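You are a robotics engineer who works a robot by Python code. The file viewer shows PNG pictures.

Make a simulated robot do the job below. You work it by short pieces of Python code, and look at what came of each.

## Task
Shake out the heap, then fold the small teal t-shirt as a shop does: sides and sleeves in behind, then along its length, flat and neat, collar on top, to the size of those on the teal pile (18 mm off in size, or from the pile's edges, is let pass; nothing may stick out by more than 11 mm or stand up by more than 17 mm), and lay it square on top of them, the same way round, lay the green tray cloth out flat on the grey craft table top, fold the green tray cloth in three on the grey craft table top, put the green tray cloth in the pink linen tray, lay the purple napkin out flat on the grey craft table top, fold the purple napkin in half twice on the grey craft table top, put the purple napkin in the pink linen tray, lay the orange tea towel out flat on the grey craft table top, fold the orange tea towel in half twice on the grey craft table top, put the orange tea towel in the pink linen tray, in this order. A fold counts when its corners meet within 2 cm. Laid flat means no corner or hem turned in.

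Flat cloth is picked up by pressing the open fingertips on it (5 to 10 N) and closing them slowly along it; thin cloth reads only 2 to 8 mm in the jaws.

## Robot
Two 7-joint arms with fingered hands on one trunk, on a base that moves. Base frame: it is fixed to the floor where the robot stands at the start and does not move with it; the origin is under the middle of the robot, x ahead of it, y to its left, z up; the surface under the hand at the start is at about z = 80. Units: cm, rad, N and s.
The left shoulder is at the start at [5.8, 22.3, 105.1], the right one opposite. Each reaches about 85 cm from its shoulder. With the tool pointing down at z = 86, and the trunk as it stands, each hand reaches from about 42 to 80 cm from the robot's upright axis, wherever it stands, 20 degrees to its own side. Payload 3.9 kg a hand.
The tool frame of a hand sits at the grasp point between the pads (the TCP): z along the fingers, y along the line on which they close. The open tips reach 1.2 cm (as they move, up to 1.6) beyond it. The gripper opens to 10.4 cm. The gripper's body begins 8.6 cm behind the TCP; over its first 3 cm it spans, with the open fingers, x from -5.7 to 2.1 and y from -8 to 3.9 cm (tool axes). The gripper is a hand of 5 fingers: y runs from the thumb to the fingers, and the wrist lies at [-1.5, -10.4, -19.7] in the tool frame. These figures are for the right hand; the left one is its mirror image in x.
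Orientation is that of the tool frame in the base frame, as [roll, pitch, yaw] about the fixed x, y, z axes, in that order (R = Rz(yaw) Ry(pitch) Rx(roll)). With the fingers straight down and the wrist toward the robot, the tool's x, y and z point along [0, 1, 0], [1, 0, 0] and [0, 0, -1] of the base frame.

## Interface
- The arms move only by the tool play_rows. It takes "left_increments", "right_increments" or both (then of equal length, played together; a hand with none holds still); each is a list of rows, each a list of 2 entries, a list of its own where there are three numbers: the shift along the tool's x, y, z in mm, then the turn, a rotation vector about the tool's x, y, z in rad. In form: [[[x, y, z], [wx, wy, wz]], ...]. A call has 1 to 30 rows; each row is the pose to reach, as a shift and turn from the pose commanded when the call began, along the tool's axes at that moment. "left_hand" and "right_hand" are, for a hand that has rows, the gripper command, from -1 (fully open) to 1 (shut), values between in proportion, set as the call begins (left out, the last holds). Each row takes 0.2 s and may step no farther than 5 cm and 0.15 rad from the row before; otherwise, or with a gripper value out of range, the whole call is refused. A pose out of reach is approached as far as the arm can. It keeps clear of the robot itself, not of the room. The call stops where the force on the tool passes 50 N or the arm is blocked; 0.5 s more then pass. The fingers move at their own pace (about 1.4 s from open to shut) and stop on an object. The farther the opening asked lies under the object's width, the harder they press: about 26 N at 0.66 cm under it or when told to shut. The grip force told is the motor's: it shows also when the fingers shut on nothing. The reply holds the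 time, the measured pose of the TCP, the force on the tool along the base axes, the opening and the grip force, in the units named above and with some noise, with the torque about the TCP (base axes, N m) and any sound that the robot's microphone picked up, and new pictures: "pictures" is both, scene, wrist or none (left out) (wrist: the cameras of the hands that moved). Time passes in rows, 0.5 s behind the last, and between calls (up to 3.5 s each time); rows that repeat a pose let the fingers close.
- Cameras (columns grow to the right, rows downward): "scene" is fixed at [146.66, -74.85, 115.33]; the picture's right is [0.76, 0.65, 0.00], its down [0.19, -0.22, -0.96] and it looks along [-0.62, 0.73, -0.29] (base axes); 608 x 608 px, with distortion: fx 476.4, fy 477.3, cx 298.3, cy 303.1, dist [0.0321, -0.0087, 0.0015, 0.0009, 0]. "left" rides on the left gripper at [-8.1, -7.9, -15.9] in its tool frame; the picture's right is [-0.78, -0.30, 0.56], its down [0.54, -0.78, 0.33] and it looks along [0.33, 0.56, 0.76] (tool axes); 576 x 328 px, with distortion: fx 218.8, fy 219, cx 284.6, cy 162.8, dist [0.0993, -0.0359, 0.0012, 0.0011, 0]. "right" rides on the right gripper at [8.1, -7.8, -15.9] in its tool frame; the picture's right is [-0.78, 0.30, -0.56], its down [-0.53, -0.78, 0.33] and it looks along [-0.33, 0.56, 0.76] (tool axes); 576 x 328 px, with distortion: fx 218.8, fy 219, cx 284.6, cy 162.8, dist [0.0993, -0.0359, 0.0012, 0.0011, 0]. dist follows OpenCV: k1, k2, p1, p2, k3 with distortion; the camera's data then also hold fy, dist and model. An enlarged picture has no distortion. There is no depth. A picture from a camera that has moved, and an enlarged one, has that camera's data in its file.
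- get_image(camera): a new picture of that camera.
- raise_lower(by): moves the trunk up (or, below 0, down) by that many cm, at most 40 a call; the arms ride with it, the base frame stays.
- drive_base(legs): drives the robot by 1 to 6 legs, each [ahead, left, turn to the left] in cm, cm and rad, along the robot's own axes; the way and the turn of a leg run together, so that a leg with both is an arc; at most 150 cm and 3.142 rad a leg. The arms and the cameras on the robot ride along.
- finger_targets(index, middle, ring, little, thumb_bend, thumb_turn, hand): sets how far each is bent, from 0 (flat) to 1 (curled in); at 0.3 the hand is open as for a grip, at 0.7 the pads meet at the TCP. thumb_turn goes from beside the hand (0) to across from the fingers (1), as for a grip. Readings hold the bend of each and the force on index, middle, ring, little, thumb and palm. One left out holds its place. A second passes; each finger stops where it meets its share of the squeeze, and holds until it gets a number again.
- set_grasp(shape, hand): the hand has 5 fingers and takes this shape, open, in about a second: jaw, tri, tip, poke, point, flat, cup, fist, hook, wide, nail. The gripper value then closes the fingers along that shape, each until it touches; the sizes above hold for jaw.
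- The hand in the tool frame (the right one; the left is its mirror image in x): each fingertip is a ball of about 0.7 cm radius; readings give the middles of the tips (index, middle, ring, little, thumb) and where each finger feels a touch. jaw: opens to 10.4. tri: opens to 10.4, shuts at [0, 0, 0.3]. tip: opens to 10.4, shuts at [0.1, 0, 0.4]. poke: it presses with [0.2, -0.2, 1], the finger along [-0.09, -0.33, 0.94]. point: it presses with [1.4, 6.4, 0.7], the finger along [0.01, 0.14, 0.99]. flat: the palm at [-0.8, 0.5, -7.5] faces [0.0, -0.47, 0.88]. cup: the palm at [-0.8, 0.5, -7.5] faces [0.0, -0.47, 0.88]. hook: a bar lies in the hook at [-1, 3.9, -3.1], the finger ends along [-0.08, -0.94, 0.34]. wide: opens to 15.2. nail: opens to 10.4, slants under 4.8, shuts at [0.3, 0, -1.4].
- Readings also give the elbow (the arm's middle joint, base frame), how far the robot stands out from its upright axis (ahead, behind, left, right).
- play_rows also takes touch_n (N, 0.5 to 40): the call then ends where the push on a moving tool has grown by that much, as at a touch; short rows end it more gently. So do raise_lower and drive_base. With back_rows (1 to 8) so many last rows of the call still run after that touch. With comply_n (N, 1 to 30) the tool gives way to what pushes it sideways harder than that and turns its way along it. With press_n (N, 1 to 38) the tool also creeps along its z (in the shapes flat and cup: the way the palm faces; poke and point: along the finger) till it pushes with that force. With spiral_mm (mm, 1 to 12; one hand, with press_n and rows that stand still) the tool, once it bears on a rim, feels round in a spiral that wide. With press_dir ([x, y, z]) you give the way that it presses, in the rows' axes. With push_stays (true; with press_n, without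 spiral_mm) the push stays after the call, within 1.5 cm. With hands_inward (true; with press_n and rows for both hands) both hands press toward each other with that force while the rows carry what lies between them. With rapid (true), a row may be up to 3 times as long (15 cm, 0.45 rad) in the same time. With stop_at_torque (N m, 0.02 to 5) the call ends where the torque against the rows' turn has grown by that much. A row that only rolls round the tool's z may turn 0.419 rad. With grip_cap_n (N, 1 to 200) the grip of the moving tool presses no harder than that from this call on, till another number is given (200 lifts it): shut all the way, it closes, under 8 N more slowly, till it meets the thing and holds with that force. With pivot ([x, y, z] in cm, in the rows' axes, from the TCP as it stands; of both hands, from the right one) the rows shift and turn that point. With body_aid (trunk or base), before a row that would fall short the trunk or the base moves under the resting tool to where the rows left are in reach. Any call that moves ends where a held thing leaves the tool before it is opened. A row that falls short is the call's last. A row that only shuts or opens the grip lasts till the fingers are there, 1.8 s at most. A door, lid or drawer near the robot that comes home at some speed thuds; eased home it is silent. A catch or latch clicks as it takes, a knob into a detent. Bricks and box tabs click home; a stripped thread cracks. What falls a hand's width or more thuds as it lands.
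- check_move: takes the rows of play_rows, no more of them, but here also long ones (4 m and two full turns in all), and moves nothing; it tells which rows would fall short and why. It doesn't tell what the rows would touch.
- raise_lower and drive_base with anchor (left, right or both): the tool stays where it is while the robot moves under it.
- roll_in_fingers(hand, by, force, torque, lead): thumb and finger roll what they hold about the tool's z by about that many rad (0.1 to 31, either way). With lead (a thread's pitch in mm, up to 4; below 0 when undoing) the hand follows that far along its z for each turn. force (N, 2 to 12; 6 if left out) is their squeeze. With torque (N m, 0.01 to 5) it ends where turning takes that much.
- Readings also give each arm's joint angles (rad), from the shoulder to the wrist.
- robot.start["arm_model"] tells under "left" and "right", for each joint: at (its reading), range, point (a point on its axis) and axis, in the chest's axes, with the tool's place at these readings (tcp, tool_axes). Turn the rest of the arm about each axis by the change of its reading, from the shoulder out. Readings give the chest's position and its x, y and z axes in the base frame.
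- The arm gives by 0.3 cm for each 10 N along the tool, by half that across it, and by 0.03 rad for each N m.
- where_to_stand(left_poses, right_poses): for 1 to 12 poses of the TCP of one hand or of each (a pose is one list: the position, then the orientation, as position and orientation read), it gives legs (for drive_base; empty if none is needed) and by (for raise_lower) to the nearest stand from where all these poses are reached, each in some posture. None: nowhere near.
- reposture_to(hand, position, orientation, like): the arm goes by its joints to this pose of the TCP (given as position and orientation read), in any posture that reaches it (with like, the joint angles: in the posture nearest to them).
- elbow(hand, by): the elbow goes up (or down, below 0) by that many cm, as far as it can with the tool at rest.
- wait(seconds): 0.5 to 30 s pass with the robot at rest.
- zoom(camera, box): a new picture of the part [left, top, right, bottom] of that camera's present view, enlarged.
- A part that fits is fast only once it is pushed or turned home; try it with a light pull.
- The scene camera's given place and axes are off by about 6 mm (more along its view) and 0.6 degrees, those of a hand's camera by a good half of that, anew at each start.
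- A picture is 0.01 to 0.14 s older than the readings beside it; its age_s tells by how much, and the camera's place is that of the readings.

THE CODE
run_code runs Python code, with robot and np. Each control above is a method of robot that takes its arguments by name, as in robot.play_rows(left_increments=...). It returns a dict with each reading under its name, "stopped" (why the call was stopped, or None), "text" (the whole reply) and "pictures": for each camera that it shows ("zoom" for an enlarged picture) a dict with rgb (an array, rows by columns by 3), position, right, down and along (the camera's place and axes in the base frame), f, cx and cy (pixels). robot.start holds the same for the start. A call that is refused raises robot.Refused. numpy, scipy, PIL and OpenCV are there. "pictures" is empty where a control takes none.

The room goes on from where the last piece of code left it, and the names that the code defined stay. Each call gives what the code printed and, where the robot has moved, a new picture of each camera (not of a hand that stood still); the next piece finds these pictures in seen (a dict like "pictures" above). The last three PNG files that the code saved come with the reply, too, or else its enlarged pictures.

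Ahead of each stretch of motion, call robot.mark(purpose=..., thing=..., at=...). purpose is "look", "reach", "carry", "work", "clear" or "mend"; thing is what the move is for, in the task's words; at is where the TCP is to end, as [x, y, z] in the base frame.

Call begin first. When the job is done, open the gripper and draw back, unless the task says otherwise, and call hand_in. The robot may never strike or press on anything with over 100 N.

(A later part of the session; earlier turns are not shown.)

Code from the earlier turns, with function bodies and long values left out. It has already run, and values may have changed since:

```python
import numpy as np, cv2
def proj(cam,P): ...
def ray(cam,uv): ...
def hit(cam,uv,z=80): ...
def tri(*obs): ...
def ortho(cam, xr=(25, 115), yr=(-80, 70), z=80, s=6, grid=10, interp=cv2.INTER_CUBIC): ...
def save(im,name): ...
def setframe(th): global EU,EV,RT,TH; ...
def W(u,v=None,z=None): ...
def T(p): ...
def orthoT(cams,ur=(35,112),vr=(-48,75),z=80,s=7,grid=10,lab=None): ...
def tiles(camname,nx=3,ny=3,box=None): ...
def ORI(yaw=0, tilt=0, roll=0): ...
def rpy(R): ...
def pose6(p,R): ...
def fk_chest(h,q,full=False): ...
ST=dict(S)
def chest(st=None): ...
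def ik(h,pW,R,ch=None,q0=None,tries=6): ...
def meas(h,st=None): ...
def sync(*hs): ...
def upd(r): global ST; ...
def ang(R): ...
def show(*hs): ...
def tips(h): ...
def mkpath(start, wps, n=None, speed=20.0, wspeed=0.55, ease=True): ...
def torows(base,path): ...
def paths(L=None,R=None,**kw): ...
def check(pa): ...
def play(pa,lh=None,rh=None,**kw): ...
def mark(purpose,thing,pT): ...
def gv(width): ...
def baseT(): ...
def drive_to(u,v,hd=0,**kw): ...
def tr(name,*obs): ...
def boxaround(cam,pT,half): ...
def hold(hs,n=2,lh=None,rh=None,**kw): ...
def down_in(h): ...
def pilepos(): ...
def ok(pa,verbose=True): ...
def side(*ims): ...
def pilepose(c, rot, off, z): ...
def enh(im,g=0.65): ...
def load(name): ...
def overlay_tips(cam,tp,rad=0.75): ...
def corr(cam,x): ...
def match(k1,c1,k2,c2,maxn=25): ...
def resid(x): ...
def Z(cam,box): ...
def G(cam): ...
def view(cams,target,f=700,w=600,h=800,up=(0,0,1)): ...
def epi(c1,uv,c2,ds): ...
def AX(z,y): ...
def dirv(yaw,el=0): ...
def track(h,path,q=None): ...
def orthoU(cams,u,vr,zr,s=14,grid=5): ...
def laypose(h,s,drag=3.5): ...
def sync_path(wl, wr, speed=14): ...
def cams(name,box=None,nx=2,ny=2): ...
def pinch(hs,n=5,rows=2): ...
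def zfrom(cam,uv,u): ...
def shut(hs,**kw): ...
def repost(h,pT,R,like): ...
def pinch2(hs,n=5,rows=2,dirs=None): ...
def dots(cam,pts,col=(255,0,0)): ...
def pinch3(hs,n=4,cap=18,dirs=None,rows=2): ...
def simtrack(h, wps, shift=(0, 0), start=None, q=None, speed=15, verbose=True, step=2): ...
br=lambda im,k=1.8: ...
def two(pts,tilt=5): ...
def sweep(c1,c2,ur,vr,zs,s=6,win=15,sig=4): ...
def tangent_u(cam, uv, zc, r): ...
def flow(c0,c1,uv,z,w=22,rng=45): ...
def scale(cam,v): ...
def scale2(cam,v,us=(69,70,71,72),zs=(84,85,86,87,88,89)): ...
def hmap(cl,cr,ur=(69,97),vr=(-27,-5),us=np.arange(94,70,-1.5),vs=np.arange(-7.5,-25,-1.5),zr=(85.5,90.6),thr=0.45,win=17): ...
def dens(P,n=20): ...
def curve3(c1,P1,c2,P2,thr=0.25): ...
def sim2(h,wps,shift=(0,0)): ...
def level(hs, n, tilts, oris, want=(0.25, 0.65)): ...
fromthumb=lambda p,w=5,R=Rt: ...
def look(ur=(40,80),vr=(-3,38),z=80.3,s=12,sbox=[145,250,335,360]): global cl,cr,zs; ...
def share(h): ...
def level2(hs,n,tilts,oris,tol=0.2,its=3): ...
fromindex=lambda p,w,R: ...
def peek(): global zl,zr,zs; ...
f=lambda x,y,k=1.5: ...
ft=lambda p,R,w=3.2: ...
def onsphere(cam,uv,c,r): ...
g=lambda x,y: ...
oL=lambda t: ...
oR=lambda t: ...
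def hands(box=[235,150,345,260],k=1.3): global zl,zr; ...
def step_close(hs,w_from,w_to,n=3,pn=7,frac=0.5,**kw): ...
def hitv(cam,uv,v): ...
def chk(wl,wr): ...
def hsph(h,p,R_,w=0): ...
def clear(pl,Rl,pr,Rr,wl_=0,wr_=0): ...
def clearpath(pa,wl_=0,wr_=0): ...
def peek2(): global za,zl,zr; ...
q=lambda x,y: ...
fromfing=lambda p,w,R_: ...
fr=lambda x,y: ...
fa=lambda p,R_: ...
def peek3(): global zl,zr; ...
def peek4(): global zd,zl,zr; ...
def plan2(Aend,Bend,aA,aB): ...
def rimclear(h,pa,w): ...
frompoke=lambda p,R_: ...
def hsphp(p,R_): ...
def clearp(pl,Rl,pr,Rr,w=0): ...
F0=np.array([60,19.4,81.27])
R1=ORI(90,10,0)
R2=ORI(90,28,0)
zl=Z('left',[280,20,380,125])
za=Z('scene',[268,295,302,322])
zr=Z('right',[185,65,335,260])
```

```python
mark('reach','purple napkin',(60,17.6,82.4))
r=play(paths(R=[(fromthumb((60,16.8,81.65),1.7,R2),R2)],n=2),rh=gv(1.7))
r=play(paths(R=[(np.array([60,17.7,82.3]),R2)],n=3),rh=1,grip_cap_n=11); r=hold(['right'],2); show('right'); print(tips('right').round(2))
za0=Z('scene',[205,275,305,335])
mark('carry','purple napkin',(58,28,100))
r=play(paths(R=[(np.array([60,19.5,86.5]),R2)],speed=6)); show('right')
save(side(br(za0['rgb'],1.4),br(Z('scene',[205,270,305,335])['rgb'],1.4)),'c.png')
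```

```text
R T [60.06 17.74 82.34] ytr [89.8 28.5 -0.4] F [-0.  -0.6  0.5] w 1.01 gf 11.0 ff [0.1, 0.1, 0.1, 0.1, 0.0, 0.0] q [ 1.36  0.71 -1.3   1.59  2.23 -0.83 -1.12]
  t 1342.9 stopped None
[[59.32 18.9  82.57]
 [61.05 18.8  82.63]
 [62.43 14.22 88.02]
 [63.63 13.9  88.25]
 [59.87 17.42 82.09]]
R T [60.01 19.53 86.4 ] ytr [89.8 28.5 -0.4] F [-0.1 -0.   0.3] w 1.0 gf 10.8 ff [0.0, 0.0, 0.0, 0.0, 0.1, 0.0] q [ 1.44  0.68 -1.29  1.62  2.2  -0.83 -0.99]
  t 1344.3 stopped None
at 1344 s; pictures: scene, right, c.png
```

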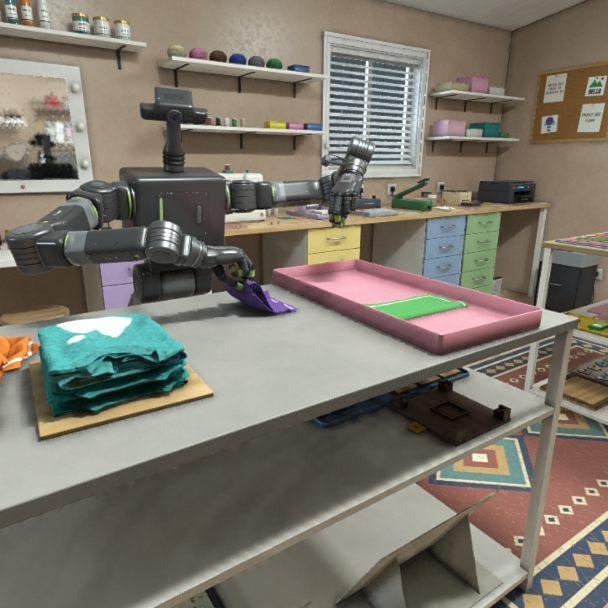

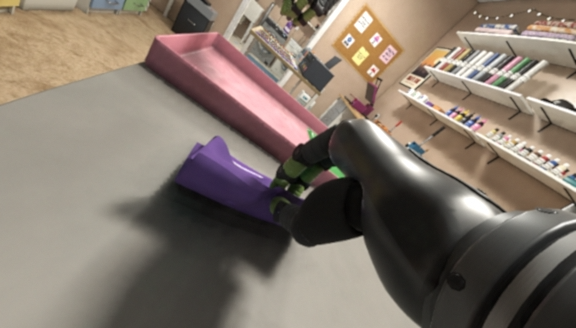

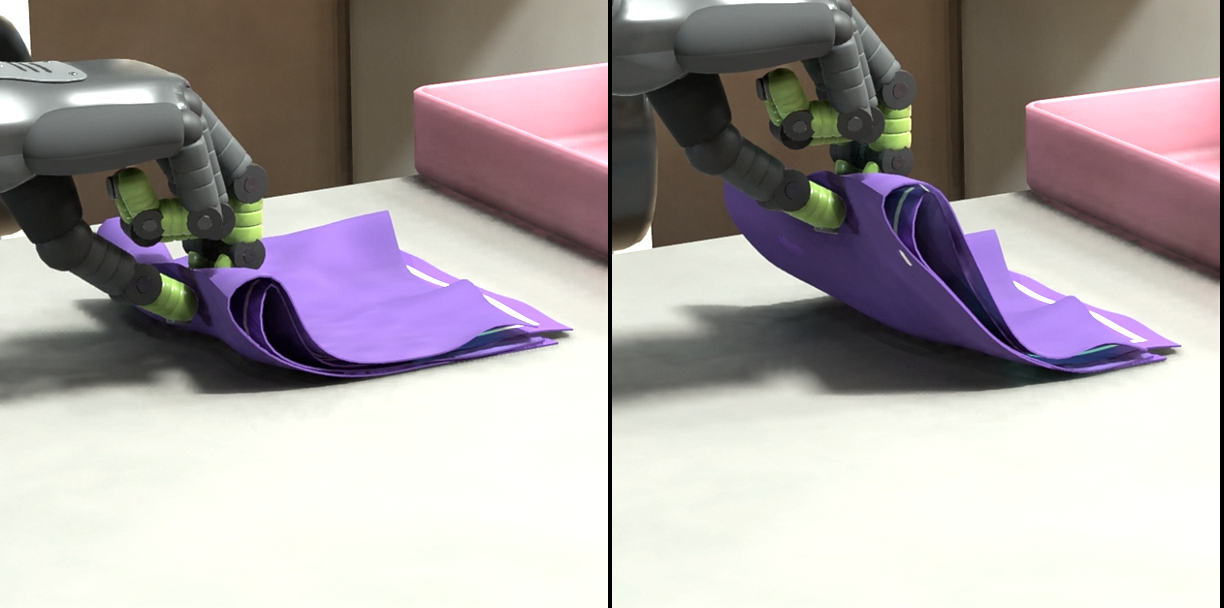

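```python
pa=paths(R=[(np.array([59,23.5,92]),R2),(np.array([56,27,97.5]),R2),(np.array([52,29,101]),R2)],speed=10)
if ok(pa) and clearpath(pa,2.4,1)>3:
    r=play(pa); show('right')
    zl=Z('left',[270,0,400,130]); za=Z('scene',[200,225,300,325]); zr=Z('right',[170,100,370,300])
    save(np.vstack([br(zl['rgb'],1.4),br(zr['rgb'],1.6)]),'a.png'); save(br(za['rgb'],1.5),'b.png')
```

```text
OK
clearance (18.0, 5, 4) row 11 of 12
R T [ 52.03  28.96 101.17] ytr [89.7 28.3 -0.4] F [-0.3 -0.5 -0.2] w 1.0 gf 10.9 ff [0.1, 0.1, 0.0, 0.0, 0.0, 0.0] q [ 1.85  0.56 -1.4   1.85  2.07 -0.66 -0.39]
  t 1347.2 stopped None
at 1348 s; pictures: scene, right, a.png, b.png
```

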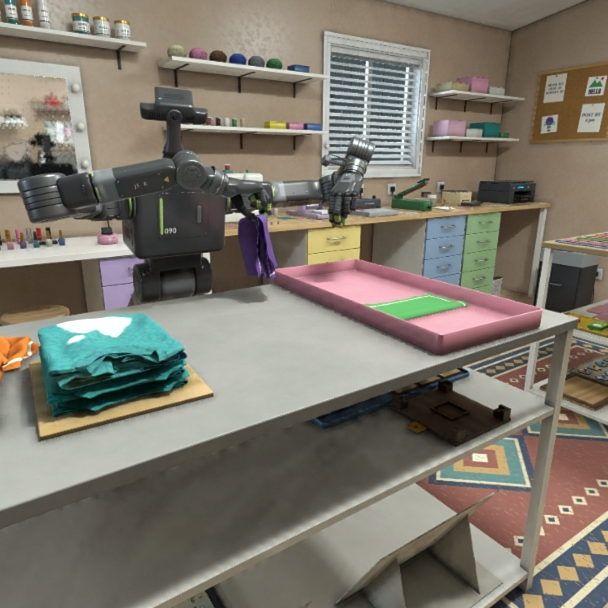

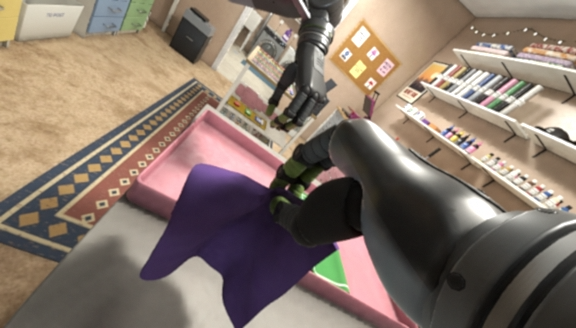

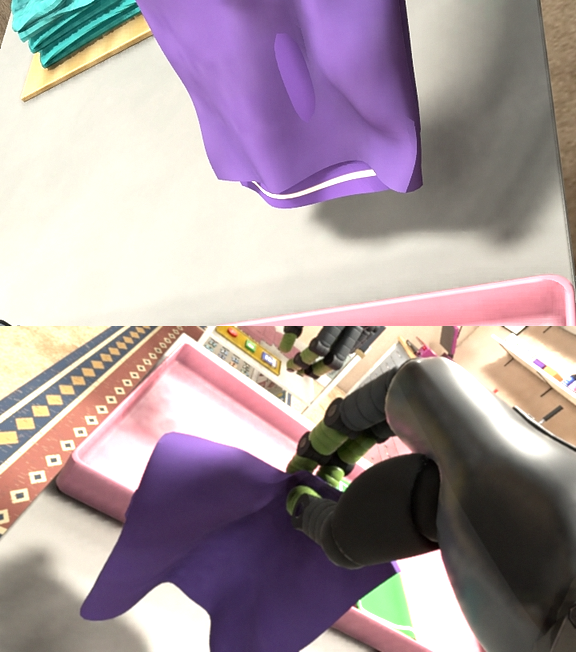

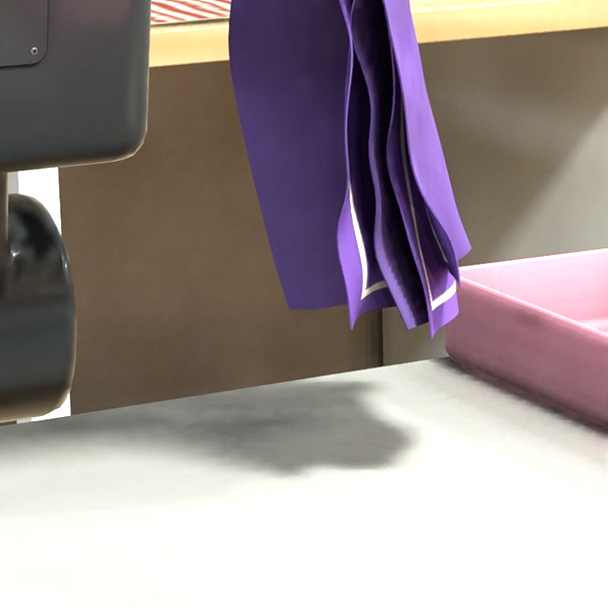

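```python
print([zfrom(za,uv,u).round(1) for uv,u in (((432,338),58),((352,330),58),((410,328),58),((290,308),45))])
print('elbow L',T(ST['left_elbow']).round(1))
lay=[((51.3,61.5,100),28),((51.3,62,96.5),28),((51.3,59,93.2),28),((51.3,55,89.2),28),((51.3,51,85.2),28),((51.3,48,82.9),28)]
wr=[(np.array(p,float),ORI(90,t,0)) for p,t in lay]
print(sim2('right',wr,(0,26)), rimclear('right',{'right':[(W(p),R_) for p,R_ in wr]},3))
sc=G('scene'); zt=Z('scene',[265,240,425,340]); save(zt['rgb'],'a.png')
```

```text
[array([58. , 28.8, 86.1]), array([58., 25., 87.]), array([58. , 27.8, 86.7]), array([45. , 28.7, 84.8])]
elbow L [ 22.2  74.2 105.5]
(np.float64(0.0), array([ 1.43,  0.36, -1.54,  1.77,  1.93, -0.64, -0.84]), array([ 1.88,  0.76, -1.42,  1.93,  2.05, -0.5 , -0.3 ]), array([ 1.43,  0.76, -1.47,  1.93,  2.05, -0.57, -0.84]), array([39.,  3., 97.])) 1.5
at 1348 s; pictures: a.png
```

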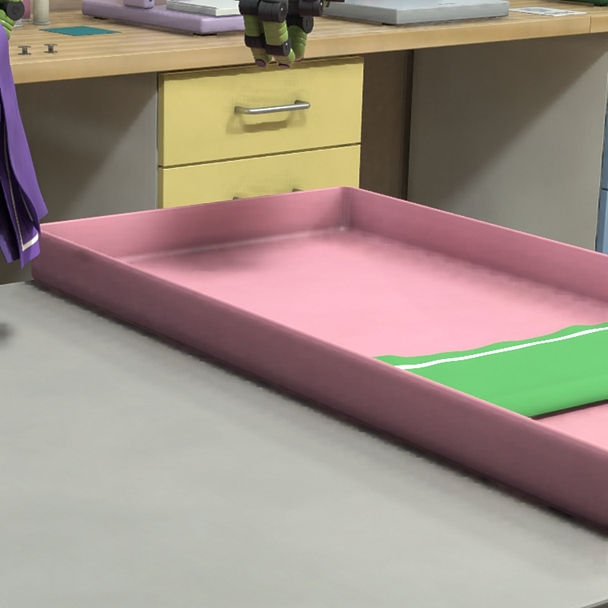

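```python
mark('carry','purple napkin',(51.5,60,103))
r=play(paths(R=[(np.array([51.8,33,103.8]),R2)],speed=10))
drive_to(9.2,46); show()
zl=G('left'); za=Z('scene',[265,205,405,325])
cl=[G('left')]; cr=[G('right')]
save(side(br(orthoT(cl,(35,80),(30,78),80.4,s=11,grid=5),1.1),orthoT(cr,(35,80),(30,78),80.4,s=11,grid=5)),'b.png'); save(br(za['rgb'],1.2),'a.png')
```

```text
base [ 8.71 47.39 -0.12] None
L T [51.91 82.05 98.51] ytr [-59.7   0.4  -0.1] F [ 0.1 -0.7  0.6] w 2.37 gf 0.1 ff [0.0, 0.1, 0.0, 0.0, 0.0, 0.1] q [ 1.84  1.41 -1.21  1.81  2.06 -1.46 -0.56]
R T [ 51.72  59.93 103.89] ytr [89.7 28.3 -0.4] F [1.1 0.3 0.5] w 0.98 gf 11.4 ff [0.0, 0.0, 0.0, 0.1, 0.0, 0.2] q [ 1.94  0.44 -1.41  1.77  2.07 -0.65 -0.31]
  t 1352.2 stopped None
at 1353 s; pictures: scene, right, left, b.png, a.png
```

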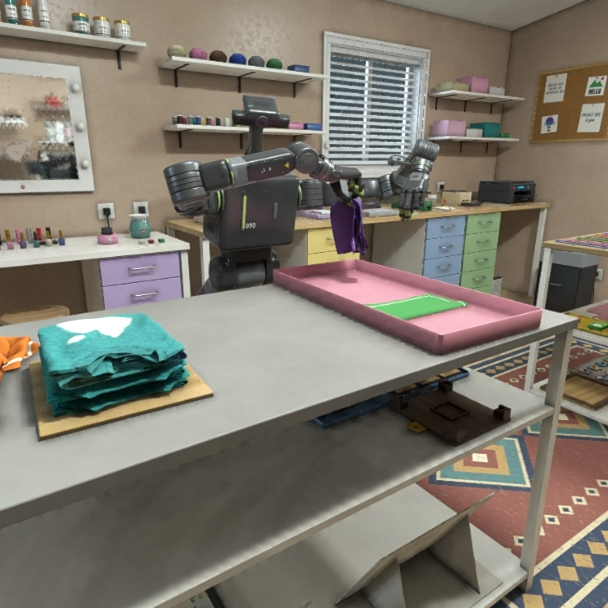

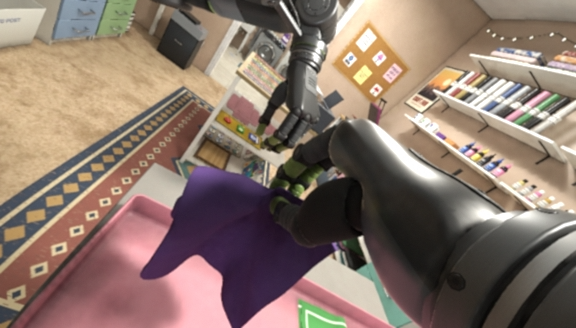

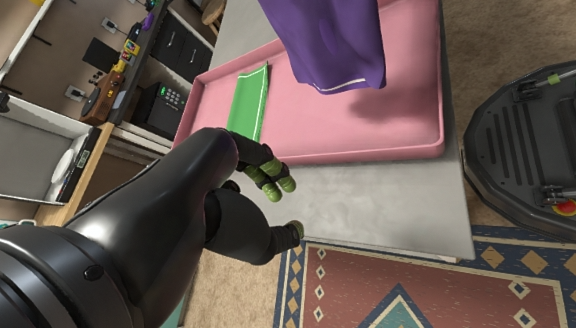

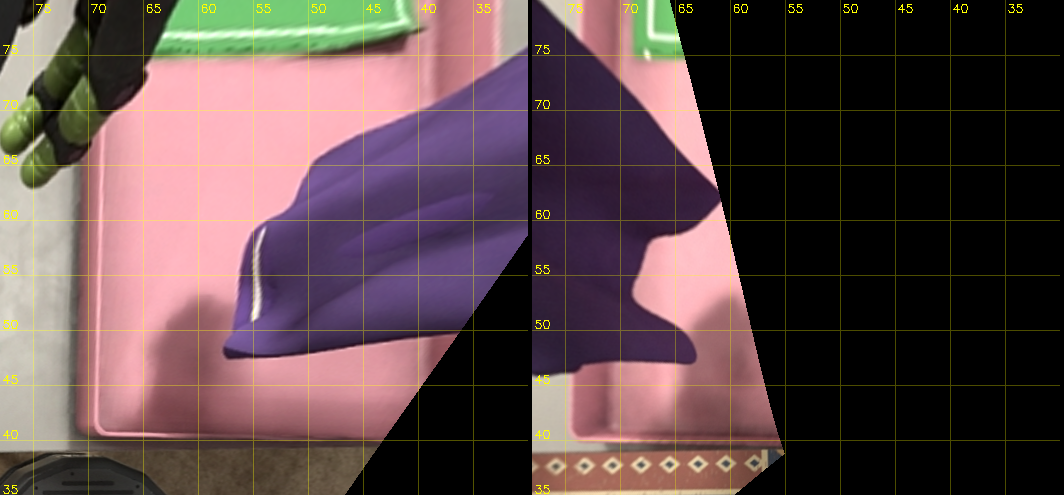

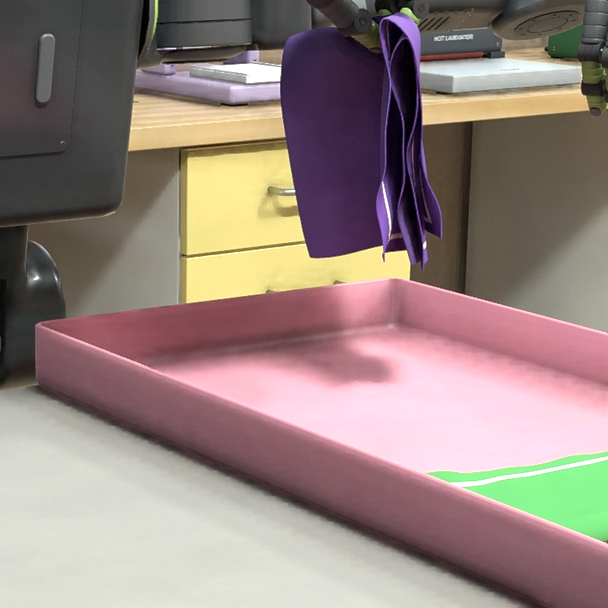

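```python
R2=ORI(90,28,0)
wr=[(np.array(p,float),R2) for p in [(51.2,64,101),(51,65.5,98),(51,63,95.8),(51,59,94),(51,54.8,91.3)]]
pa=paths(R=wr,speed=8)
mark('carry','purple napkin',(51,48,82.9))
if ok(pa) and clearpath(pa,2.4,1)>3:
    r=play(pa); show('right')
    zl=Z('left',[260,0,460,170]); za=Z('scene',[285,215,385,305]); zr=Z('right',[150,100,370,300])
    save(np.vstack([br(zl['rgb'],1.3),br(zr['rgb'],1.5)]),'a.png'); save(br(za['rgb'],1.4),'b.png')
```

```text
OK
clearance (8.7, 5, 6) row 6 of 16
R T [50.88 54.92 91.37] ytr [90.1 28.2 -0.1] F [-0.1  1.3 -0.5] w 0.98 gf 11.7 ff [0.1, 0.1, 0.1, 0.1, 0.0, 0.0] q [ 1.7   0.61 -1.52  1.94  1.99 -0.53 -0.5 ]
  t 1356.7 stopped None
at 1357 s; pictures: scene, right, a.png, b.png
```

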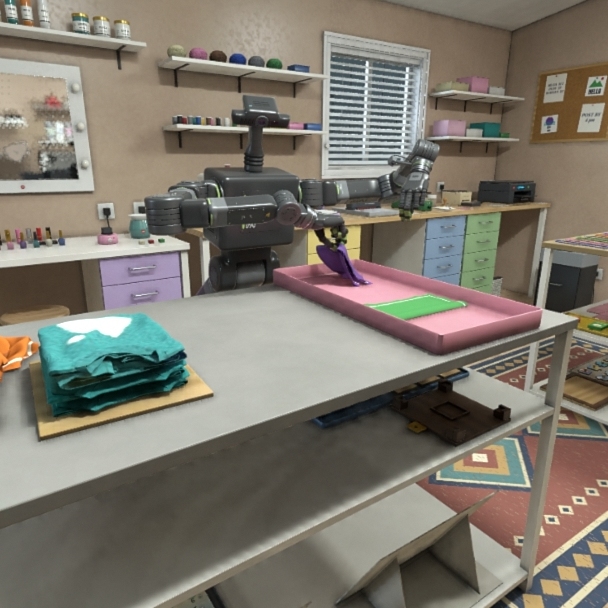

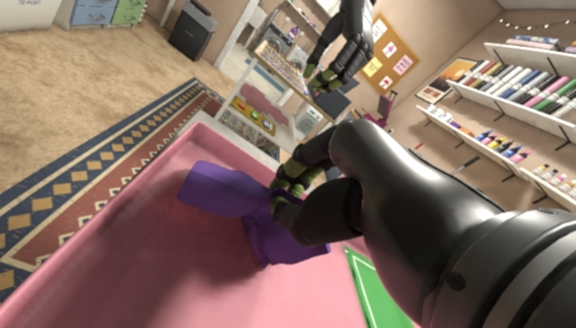

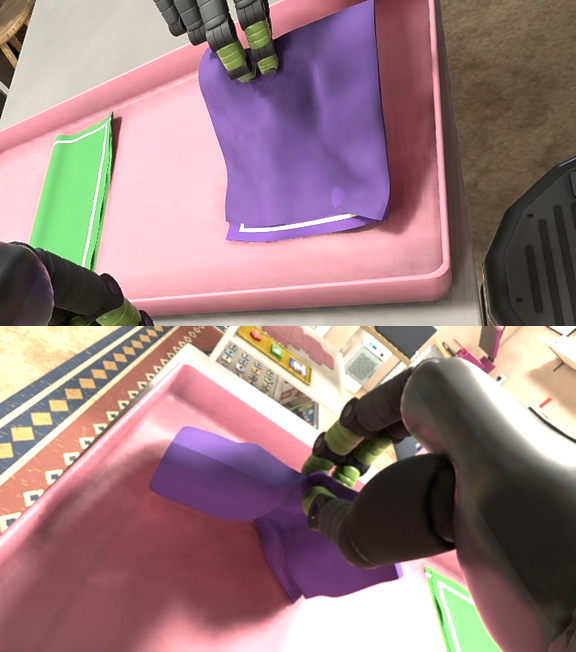

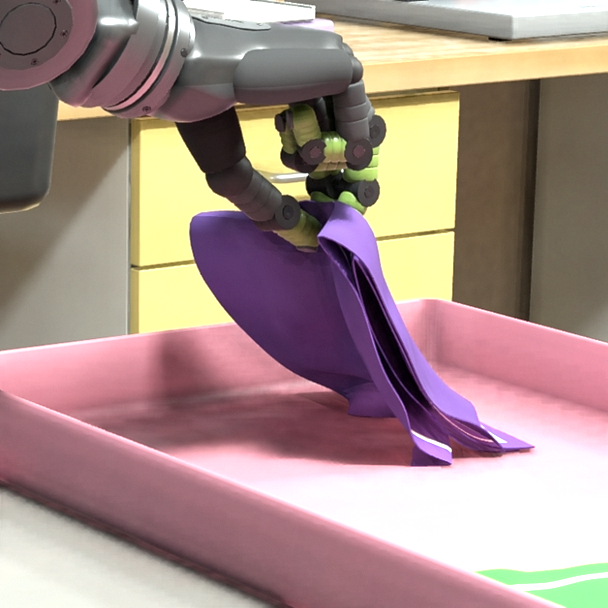

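```python
zr2=Z('right',[230,215,310,280]); za2=Z('scene',[337,270,377,298])
save(br(zr2['rgb'],1.9),'a.png'); save(br(za2['rgb'],1.5),'b.png')
print(T(hit(zr,(298,276),80.4)).round(1),T(hit(za,(413,464),80.4)).round(1),T(hit(za,(452,462),80.4)).round(1),T(hit(za,(535,447),80.5)).round(1),T(hit(zl,(227,239),80.6)).round(1),T(hit(zl,(385,220),81.5)).round(1))
```

```text
[57.2 57.  80.4] [56.4 57.2 80.4] [57.1 59.1 80.4] [57.2 64.2 80.5] [57.7 63.4 80.6] [44.2 64.7 81.5]
at 1358 s; pictures: a.png, b.png
```

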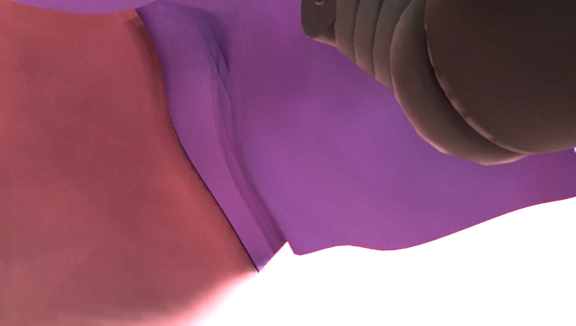

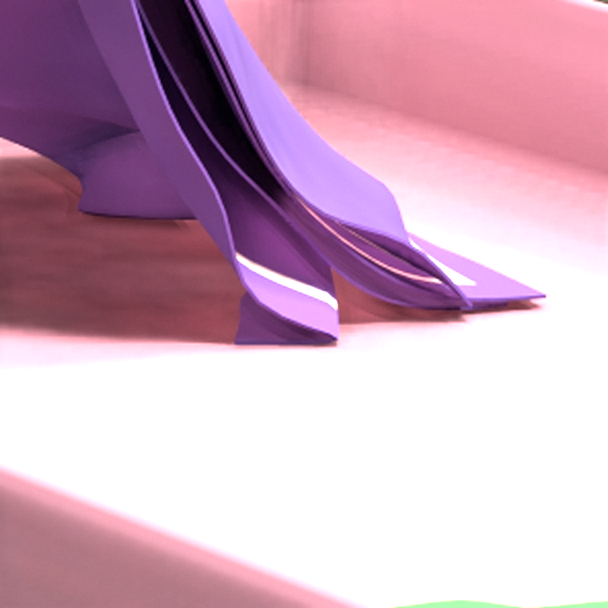

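```python
for t in (10,15,20,28):
    print(t,[rimclear('right',{'right':[(W(np.array([51,v,z])),ORI(90,t,0))]},2.6) for v,z in ((44.5,82.8),(45.5,82.8),(46.5,82.8),(45.5,83.5))])
r=play(paths(R=[(np.array([51,52.5,92.3]),R2),(np.array([51,49.8,92.6]),R2)],speed=7)); show('right')
zl=Z('left',[260,0,460,170]); za=Z('scene',[285,225,375,305]); zr=Z('right',[150,100,370,300])
save(np.vstack([br(zl['rgb'],1.3),br(zr['rgb'],1.5)]),'a.png'); save(br(za['rgb'],1.4),'b.png')
```

```text
10 [1.2, 1.9, 2.4, 2.2]
15 [1.1, 1.3, 1.8, 2.0]
20 [0.6, 0.7, 1.2, 1.4]
28 [-0.1, -0.3, 0.2, 0.4]
R T [50.82 49.74 92.64] ytr [90.1 28.2 -0.1] F [ 0.3  0.7 -0.3] w 0.98 gf 11.4 ff [0.0, 0.0, 0.0, 0.0, 0.0, 0.0] q [ 1.65  0.76 -1.42  1.99  2.08 -0.64 -0.6 ]
  t 1359.5 stopped None
at 1360 s; pictures: scene, right, a.png, b.png
```

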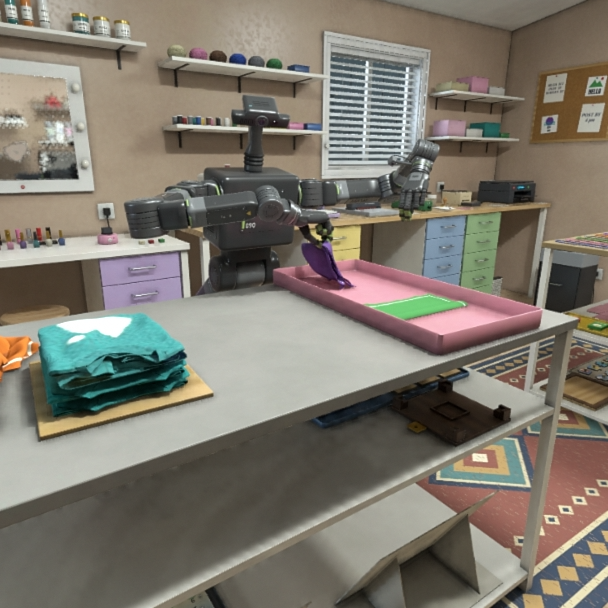

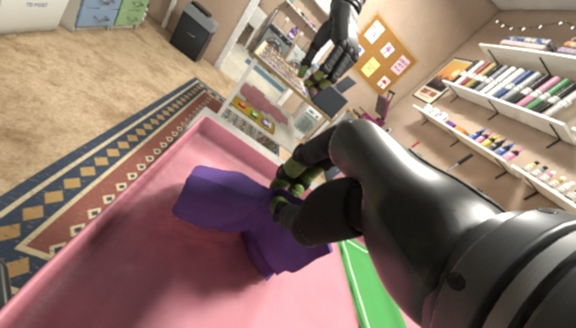

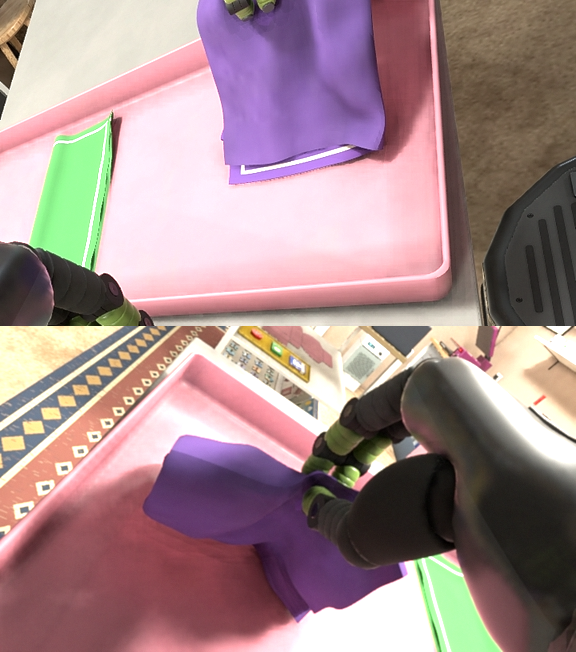

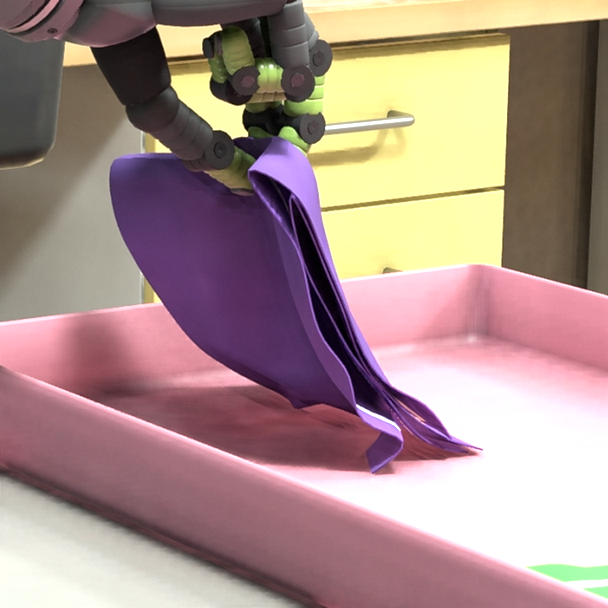

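```python
mark('mend','purple napkin',(51,76,98.7))
wr=[(np.array(p,float),R2) for p in [(51,54,98.5),(51.5,63,104),(52,73,104),(52,77,101.5),(52,77,98.8)]]
RL2=ORI(-62,0,0)
wl=[(np.array(p,float),RL2) for p in [(51,87,100),(50,93,102),(50,95,102),(50,95,102),(50,95,102)]]
pa=sync_path(wl,wr,speed=14)
if ok(pa) and clearpath(pa,2.4,1)>2.5:
    r=play(pa); show()
    za=Z('scene',[335,200,435,300]); zl=G('left'); save(br(za['rgb'],1.4),'b.png')
```

```text
OK
clearance (9.8, 5, 5) row 12 of 14
L T [ 49.9   95.01 102.06] ytr [-62.1  -0.1   0. ] F [-1.1  0.1  0.2] w 2.37 gf 0.0 ff [0.0, 0.0, 0.0, 0.0, 0.1, 0.0] q [ 1.89  1.44 -1.12  1.42  2.08 -1.8  -0.89]
R T [52.12 76.97 98.87] ytr [90.1 28.2 -0.1] F [-0.4 -0.5  0.2] w 0.98 gf 10.7 ff [0.1, 0.0, 0.0, 0.0, 0.0, 0.0] q [ 1.92 -0.06 -1.53  1.37  1.98 -0.51 -0.28]
  t 1363.4 stopped None
at 1364 s; pictures: scene, right, left, b.png
```

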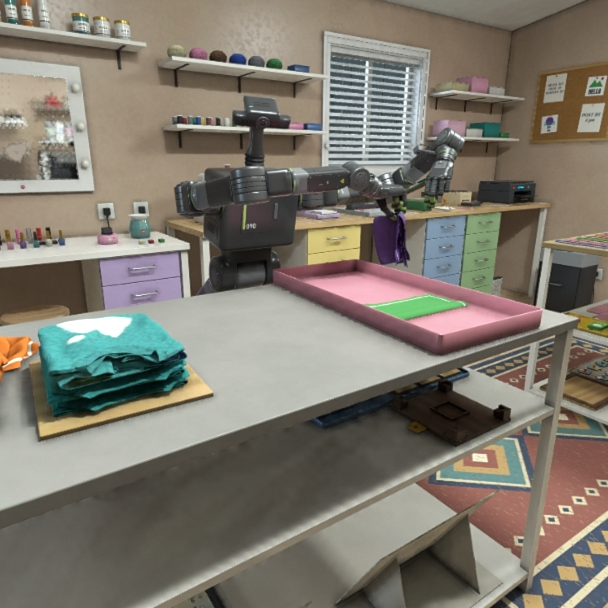

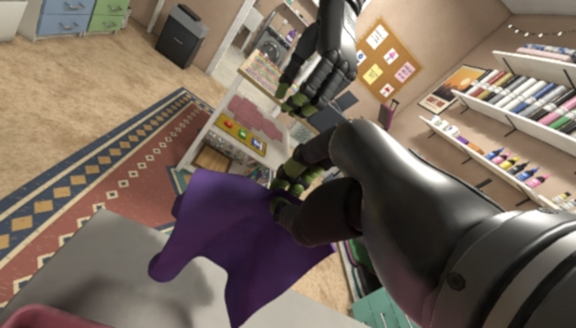

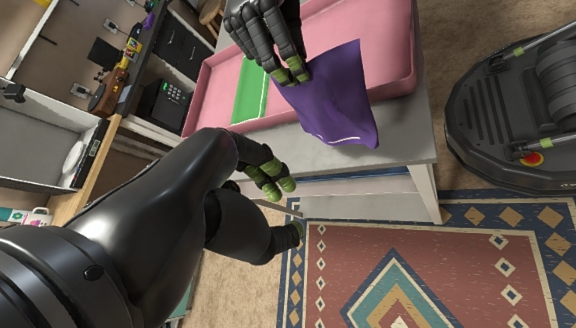

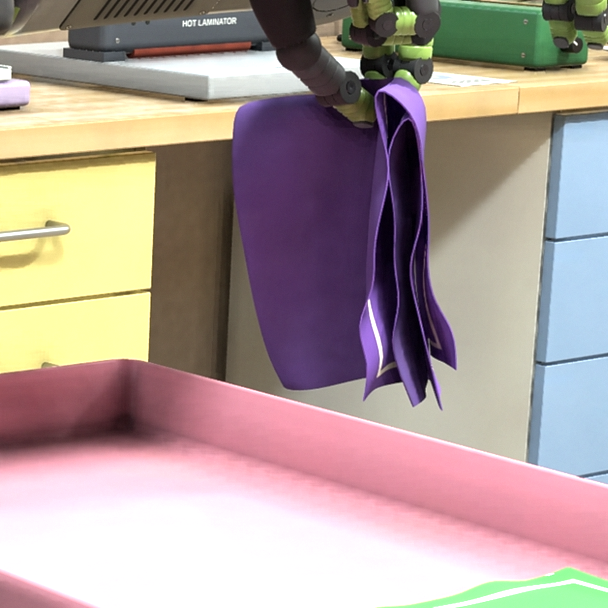

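```python
cr0=G('right'); tr('L1c',(cr0,(237,325)),(za,(365,400)))
print([zfrom(za,uv,58).round(1) for uv in ((365,400),(415,405),(443,410))])
mark('carry','purple napkin',(51,53,83))
wr=[(np.array(p,float),R2) for p in [(51.7,76.5,96.6),(51.3,73,95),(51,67.5,92),(51,62,88.8),(51,58.5,87)]]
pa=paths(R=wr,speed=8)
if ok(pa):
    r=play(pa,touch_n=None) if False else play(pa); show('right')
    za=Z('scene',[305,225,405,305]); zl=Z('left',[280,0,430,130]); zr=Z('right',[150,100,370,300])
    save(br(za['rgb'],1.4),'b.png'); save(np.vstack([br(zl['rgb'],1.3),br(zr['rgb'],1.5)]),'a.png')
```

```text
L1c [56.86 73.4  84.95] [0.25 0.25]
[array([58. , 72. , 85.2]), array([58. , 75.5, 84.5]), array([58. , 77.5, 84. ])]
OK
R T [50.92 58.31 87.03] ytr [90.1 28.2 -0. ] F [ 0.  -0.5 -0.5] w 0.98 gf 11.2 ff [0.0, 0.0, 0.1, 0.1, 0.0, 0.0] q [ 1.68  0.5  -1.63  1.88  1.93 -0.41 -0.5 ]
  t 1369.4 stopped None
at 1370 s; pictures: scene, right, b.png, a.png
```

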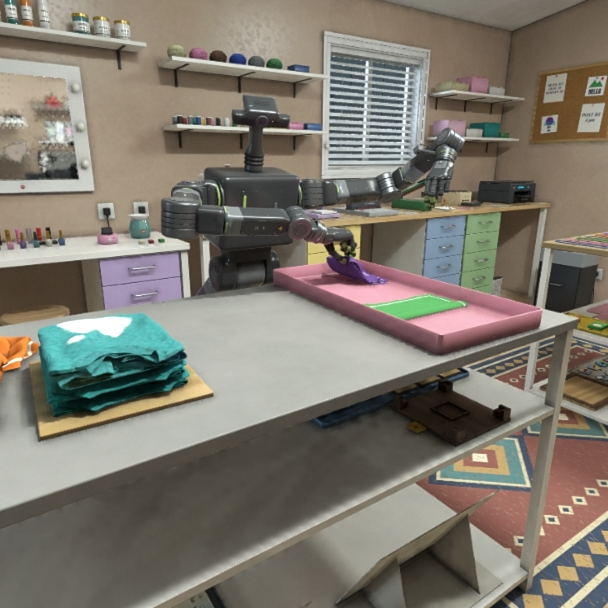

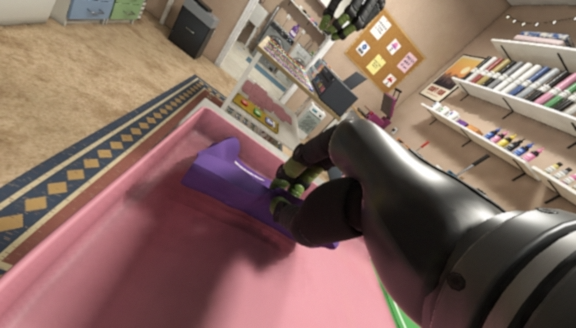

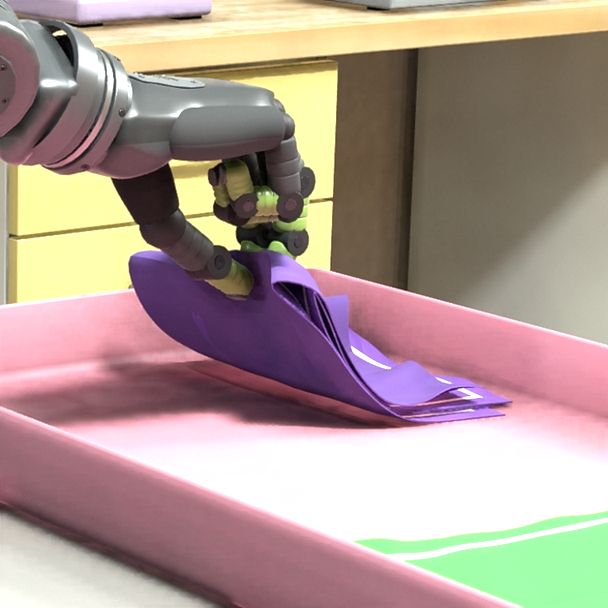

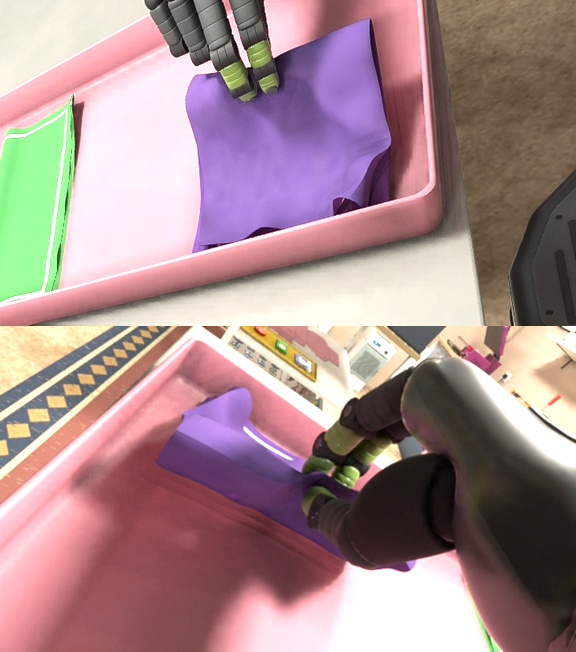

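```python
wr=[(np.array([51,54.5,84.8]),R2),(np.array([51,51,83.4]),ORI(90,27,0)),(np.array([51,48.3,82.8]),ORI(90,26,0))]
RL3=ORI(-80,8,0)
wl=[(np.array([52,86,101.]),ORI(-66,2,0)),(np.array([55,76,97.]),ORI(-74,5,0)),(np.array([57,68,92.]),RL3)]
pa=sync_path(wl,wr,speed=12)
print(rimclear('right',pa,1),rimclear('left',pa,2.4))
if ok(pa) and clearpath(pa,2.4,1)>2.5:
    r=play(pa); show()
    cl=[G('left')]+tiles('left',2,2,[260,60,480,280]); za=Z('scene',[305,245,385,305])
    save(br(orthoT(cl,(38,64),(42,68),80.8,s=24,grid=5),1.3),'a.png'); save(br(za['rgb'],1.4),'b.png')
```

```text
2.4 6.2
OK
clearance (14.3, 3, 6) row 13 of 14
L T [56.87 67.77 92.03] ytr [-80.    7.8   0.1] F [-0.1 -0.3 -0.7] w 2.37 gf 0.0 ff [0.0, 0.0, 0.1, 0.0, 0.0, 0.0] q [ 1.66  1.11 -1.27  1.78  2.1  -1.21 -0.77]
R T [51.05 48.22 82.86] ytr [90.  26.4  0. ] F [ 1.  -0.2 -1. ] w 0.98 gf 11.4 ff [0.0, 0.0, 0.0, 0.1, 0.0, 0.0] q [ 1.49  0.78 -1.52  1.96  2.05 -0.56 -0.8 ]
  t 1376.9 stopped None
at 1377 s; pictures: scene, right, left, a.png, b.png
```

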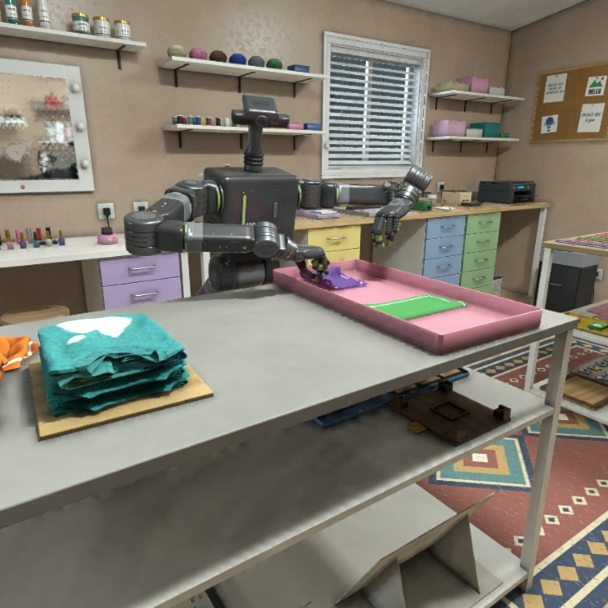

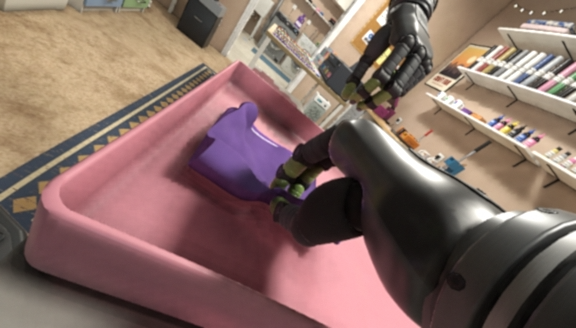

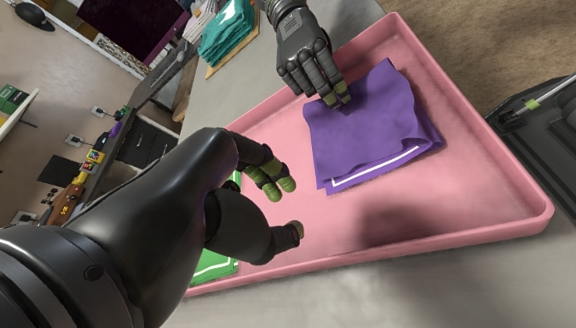

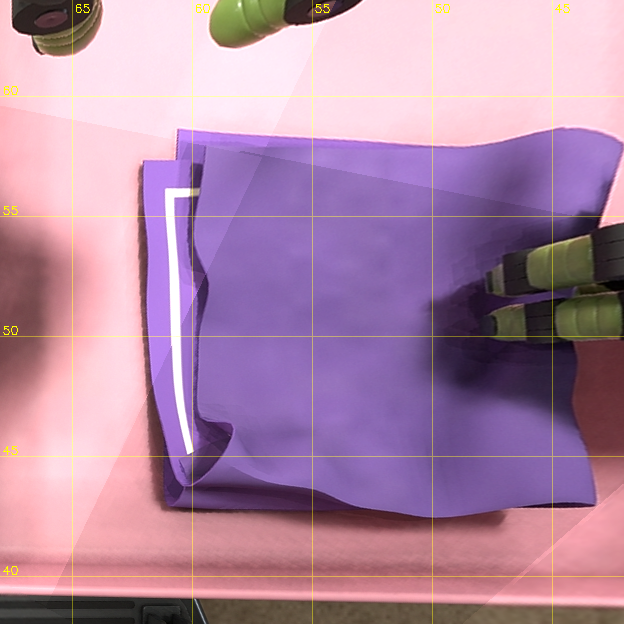

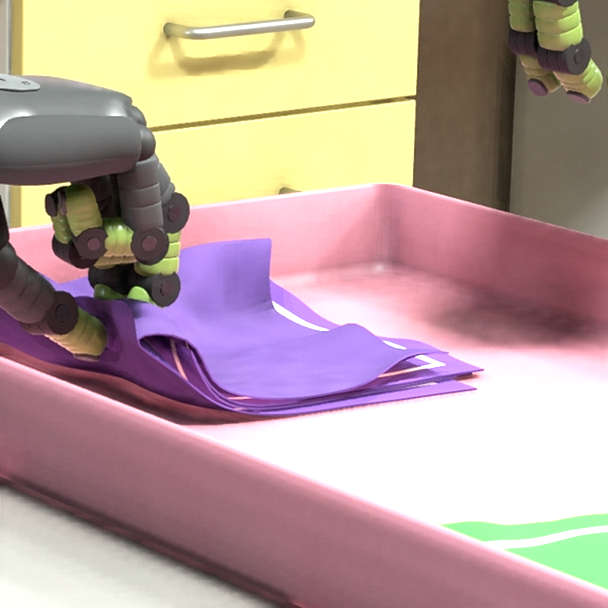

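```python
RR=ORI(90,26,0); th=tips('right')[4]; print(th.round(2))
mark('clear','purple napkin',(51,47,88))
r=play(paths(R=[(fromthumb(th+[0,-0.7,-0.6],2.8,RR),RR)],n=4),rh=gv(2.8)); print(tips('right')[[0,1,4]].round(2))
R3=ORI(90,16,0)
wr=[(fromthumb(th+[0,-3.0,-0.5],2.8,R3),R3),(fromthumb(th+[0,-4.0,1.5],2.8,R3),R3),(fromthumb(th+[0,-3.5,5],2.8,R3),R3)]
pa=paths(R=wr,speed=6); print(rimclear('right',pa,2.8))
if rimclear('right',pa,2.8)>0.7:
    r=play(pa); show('right')
    cl=[G('left')]+tiles('left',2,2,[260,60,480,280]); za=Z('scene',[305,245,385,305])
    save(br(orthoT(cl,(38,64),(42,68),80.8,s=24,grid=5),1.3),'a.png'); save(br(za['rgb'],1.4),'b.png')
```

```text
[50.89 47.85 82.58]
[[50.   50.9  83.73]
 [51.78 50.93 83.72]
 [50.9  47.07 81.87]]
1.9
R T [50.86 46.18 88.43] ytr [90.1 16.   0. ] F [-1.  -0.1  0.4] w 2.99 gf 0.1 ff [0.0, 0.0, 0.1, 0.0, 0.1, 0.0] q [ 1.78  0.78 -1.59  2.    2.02 -0.72 -0.55]
  t 1380.2 stopped None
at 1380 s; pictures: scene, right, a.png, b.png
```

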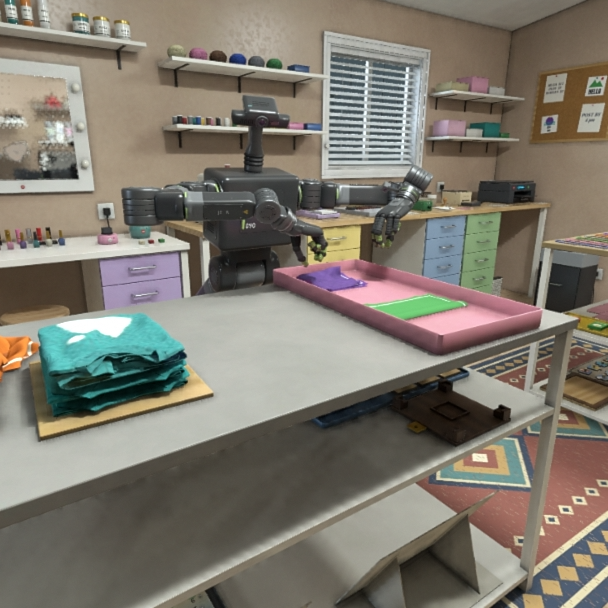

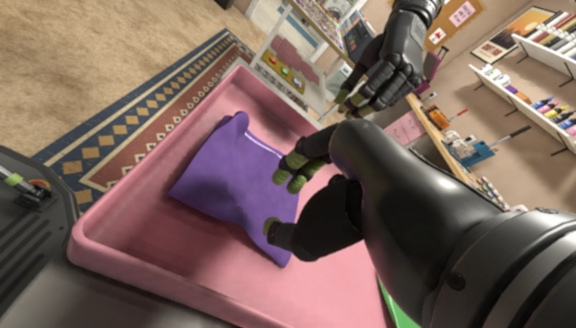

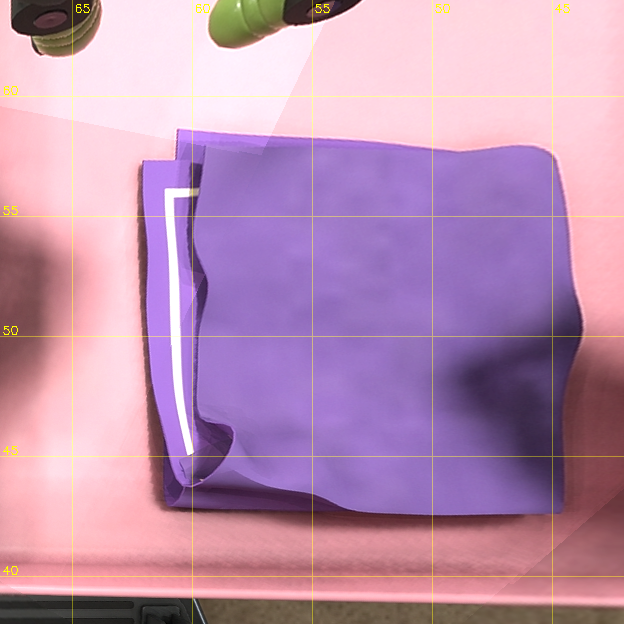

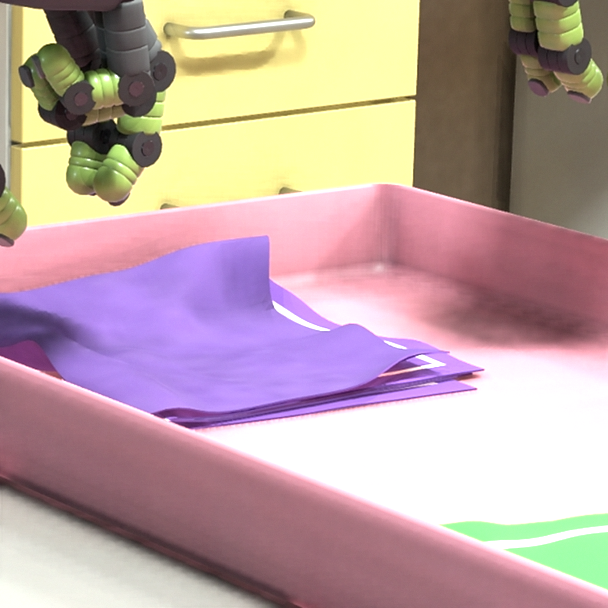

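```python
zl=Z('left',[305,170,360,205]); za=Z('scene',[349,274,376,294]); save(br(zl['rgb'],1.5),'a.png'); save(br(za['rgb'],1.3),'b.png')
zl2=Z('left',[395,115,460,165]); zr=Z('right',[205,100,275,150]); save(np.vstack([br(zl2['rgb'],1.5),br(zr['rgb'],1.5)]),'c.png')
```

```text
at 1380 s; pictures: a.png, b.png, c.png
```

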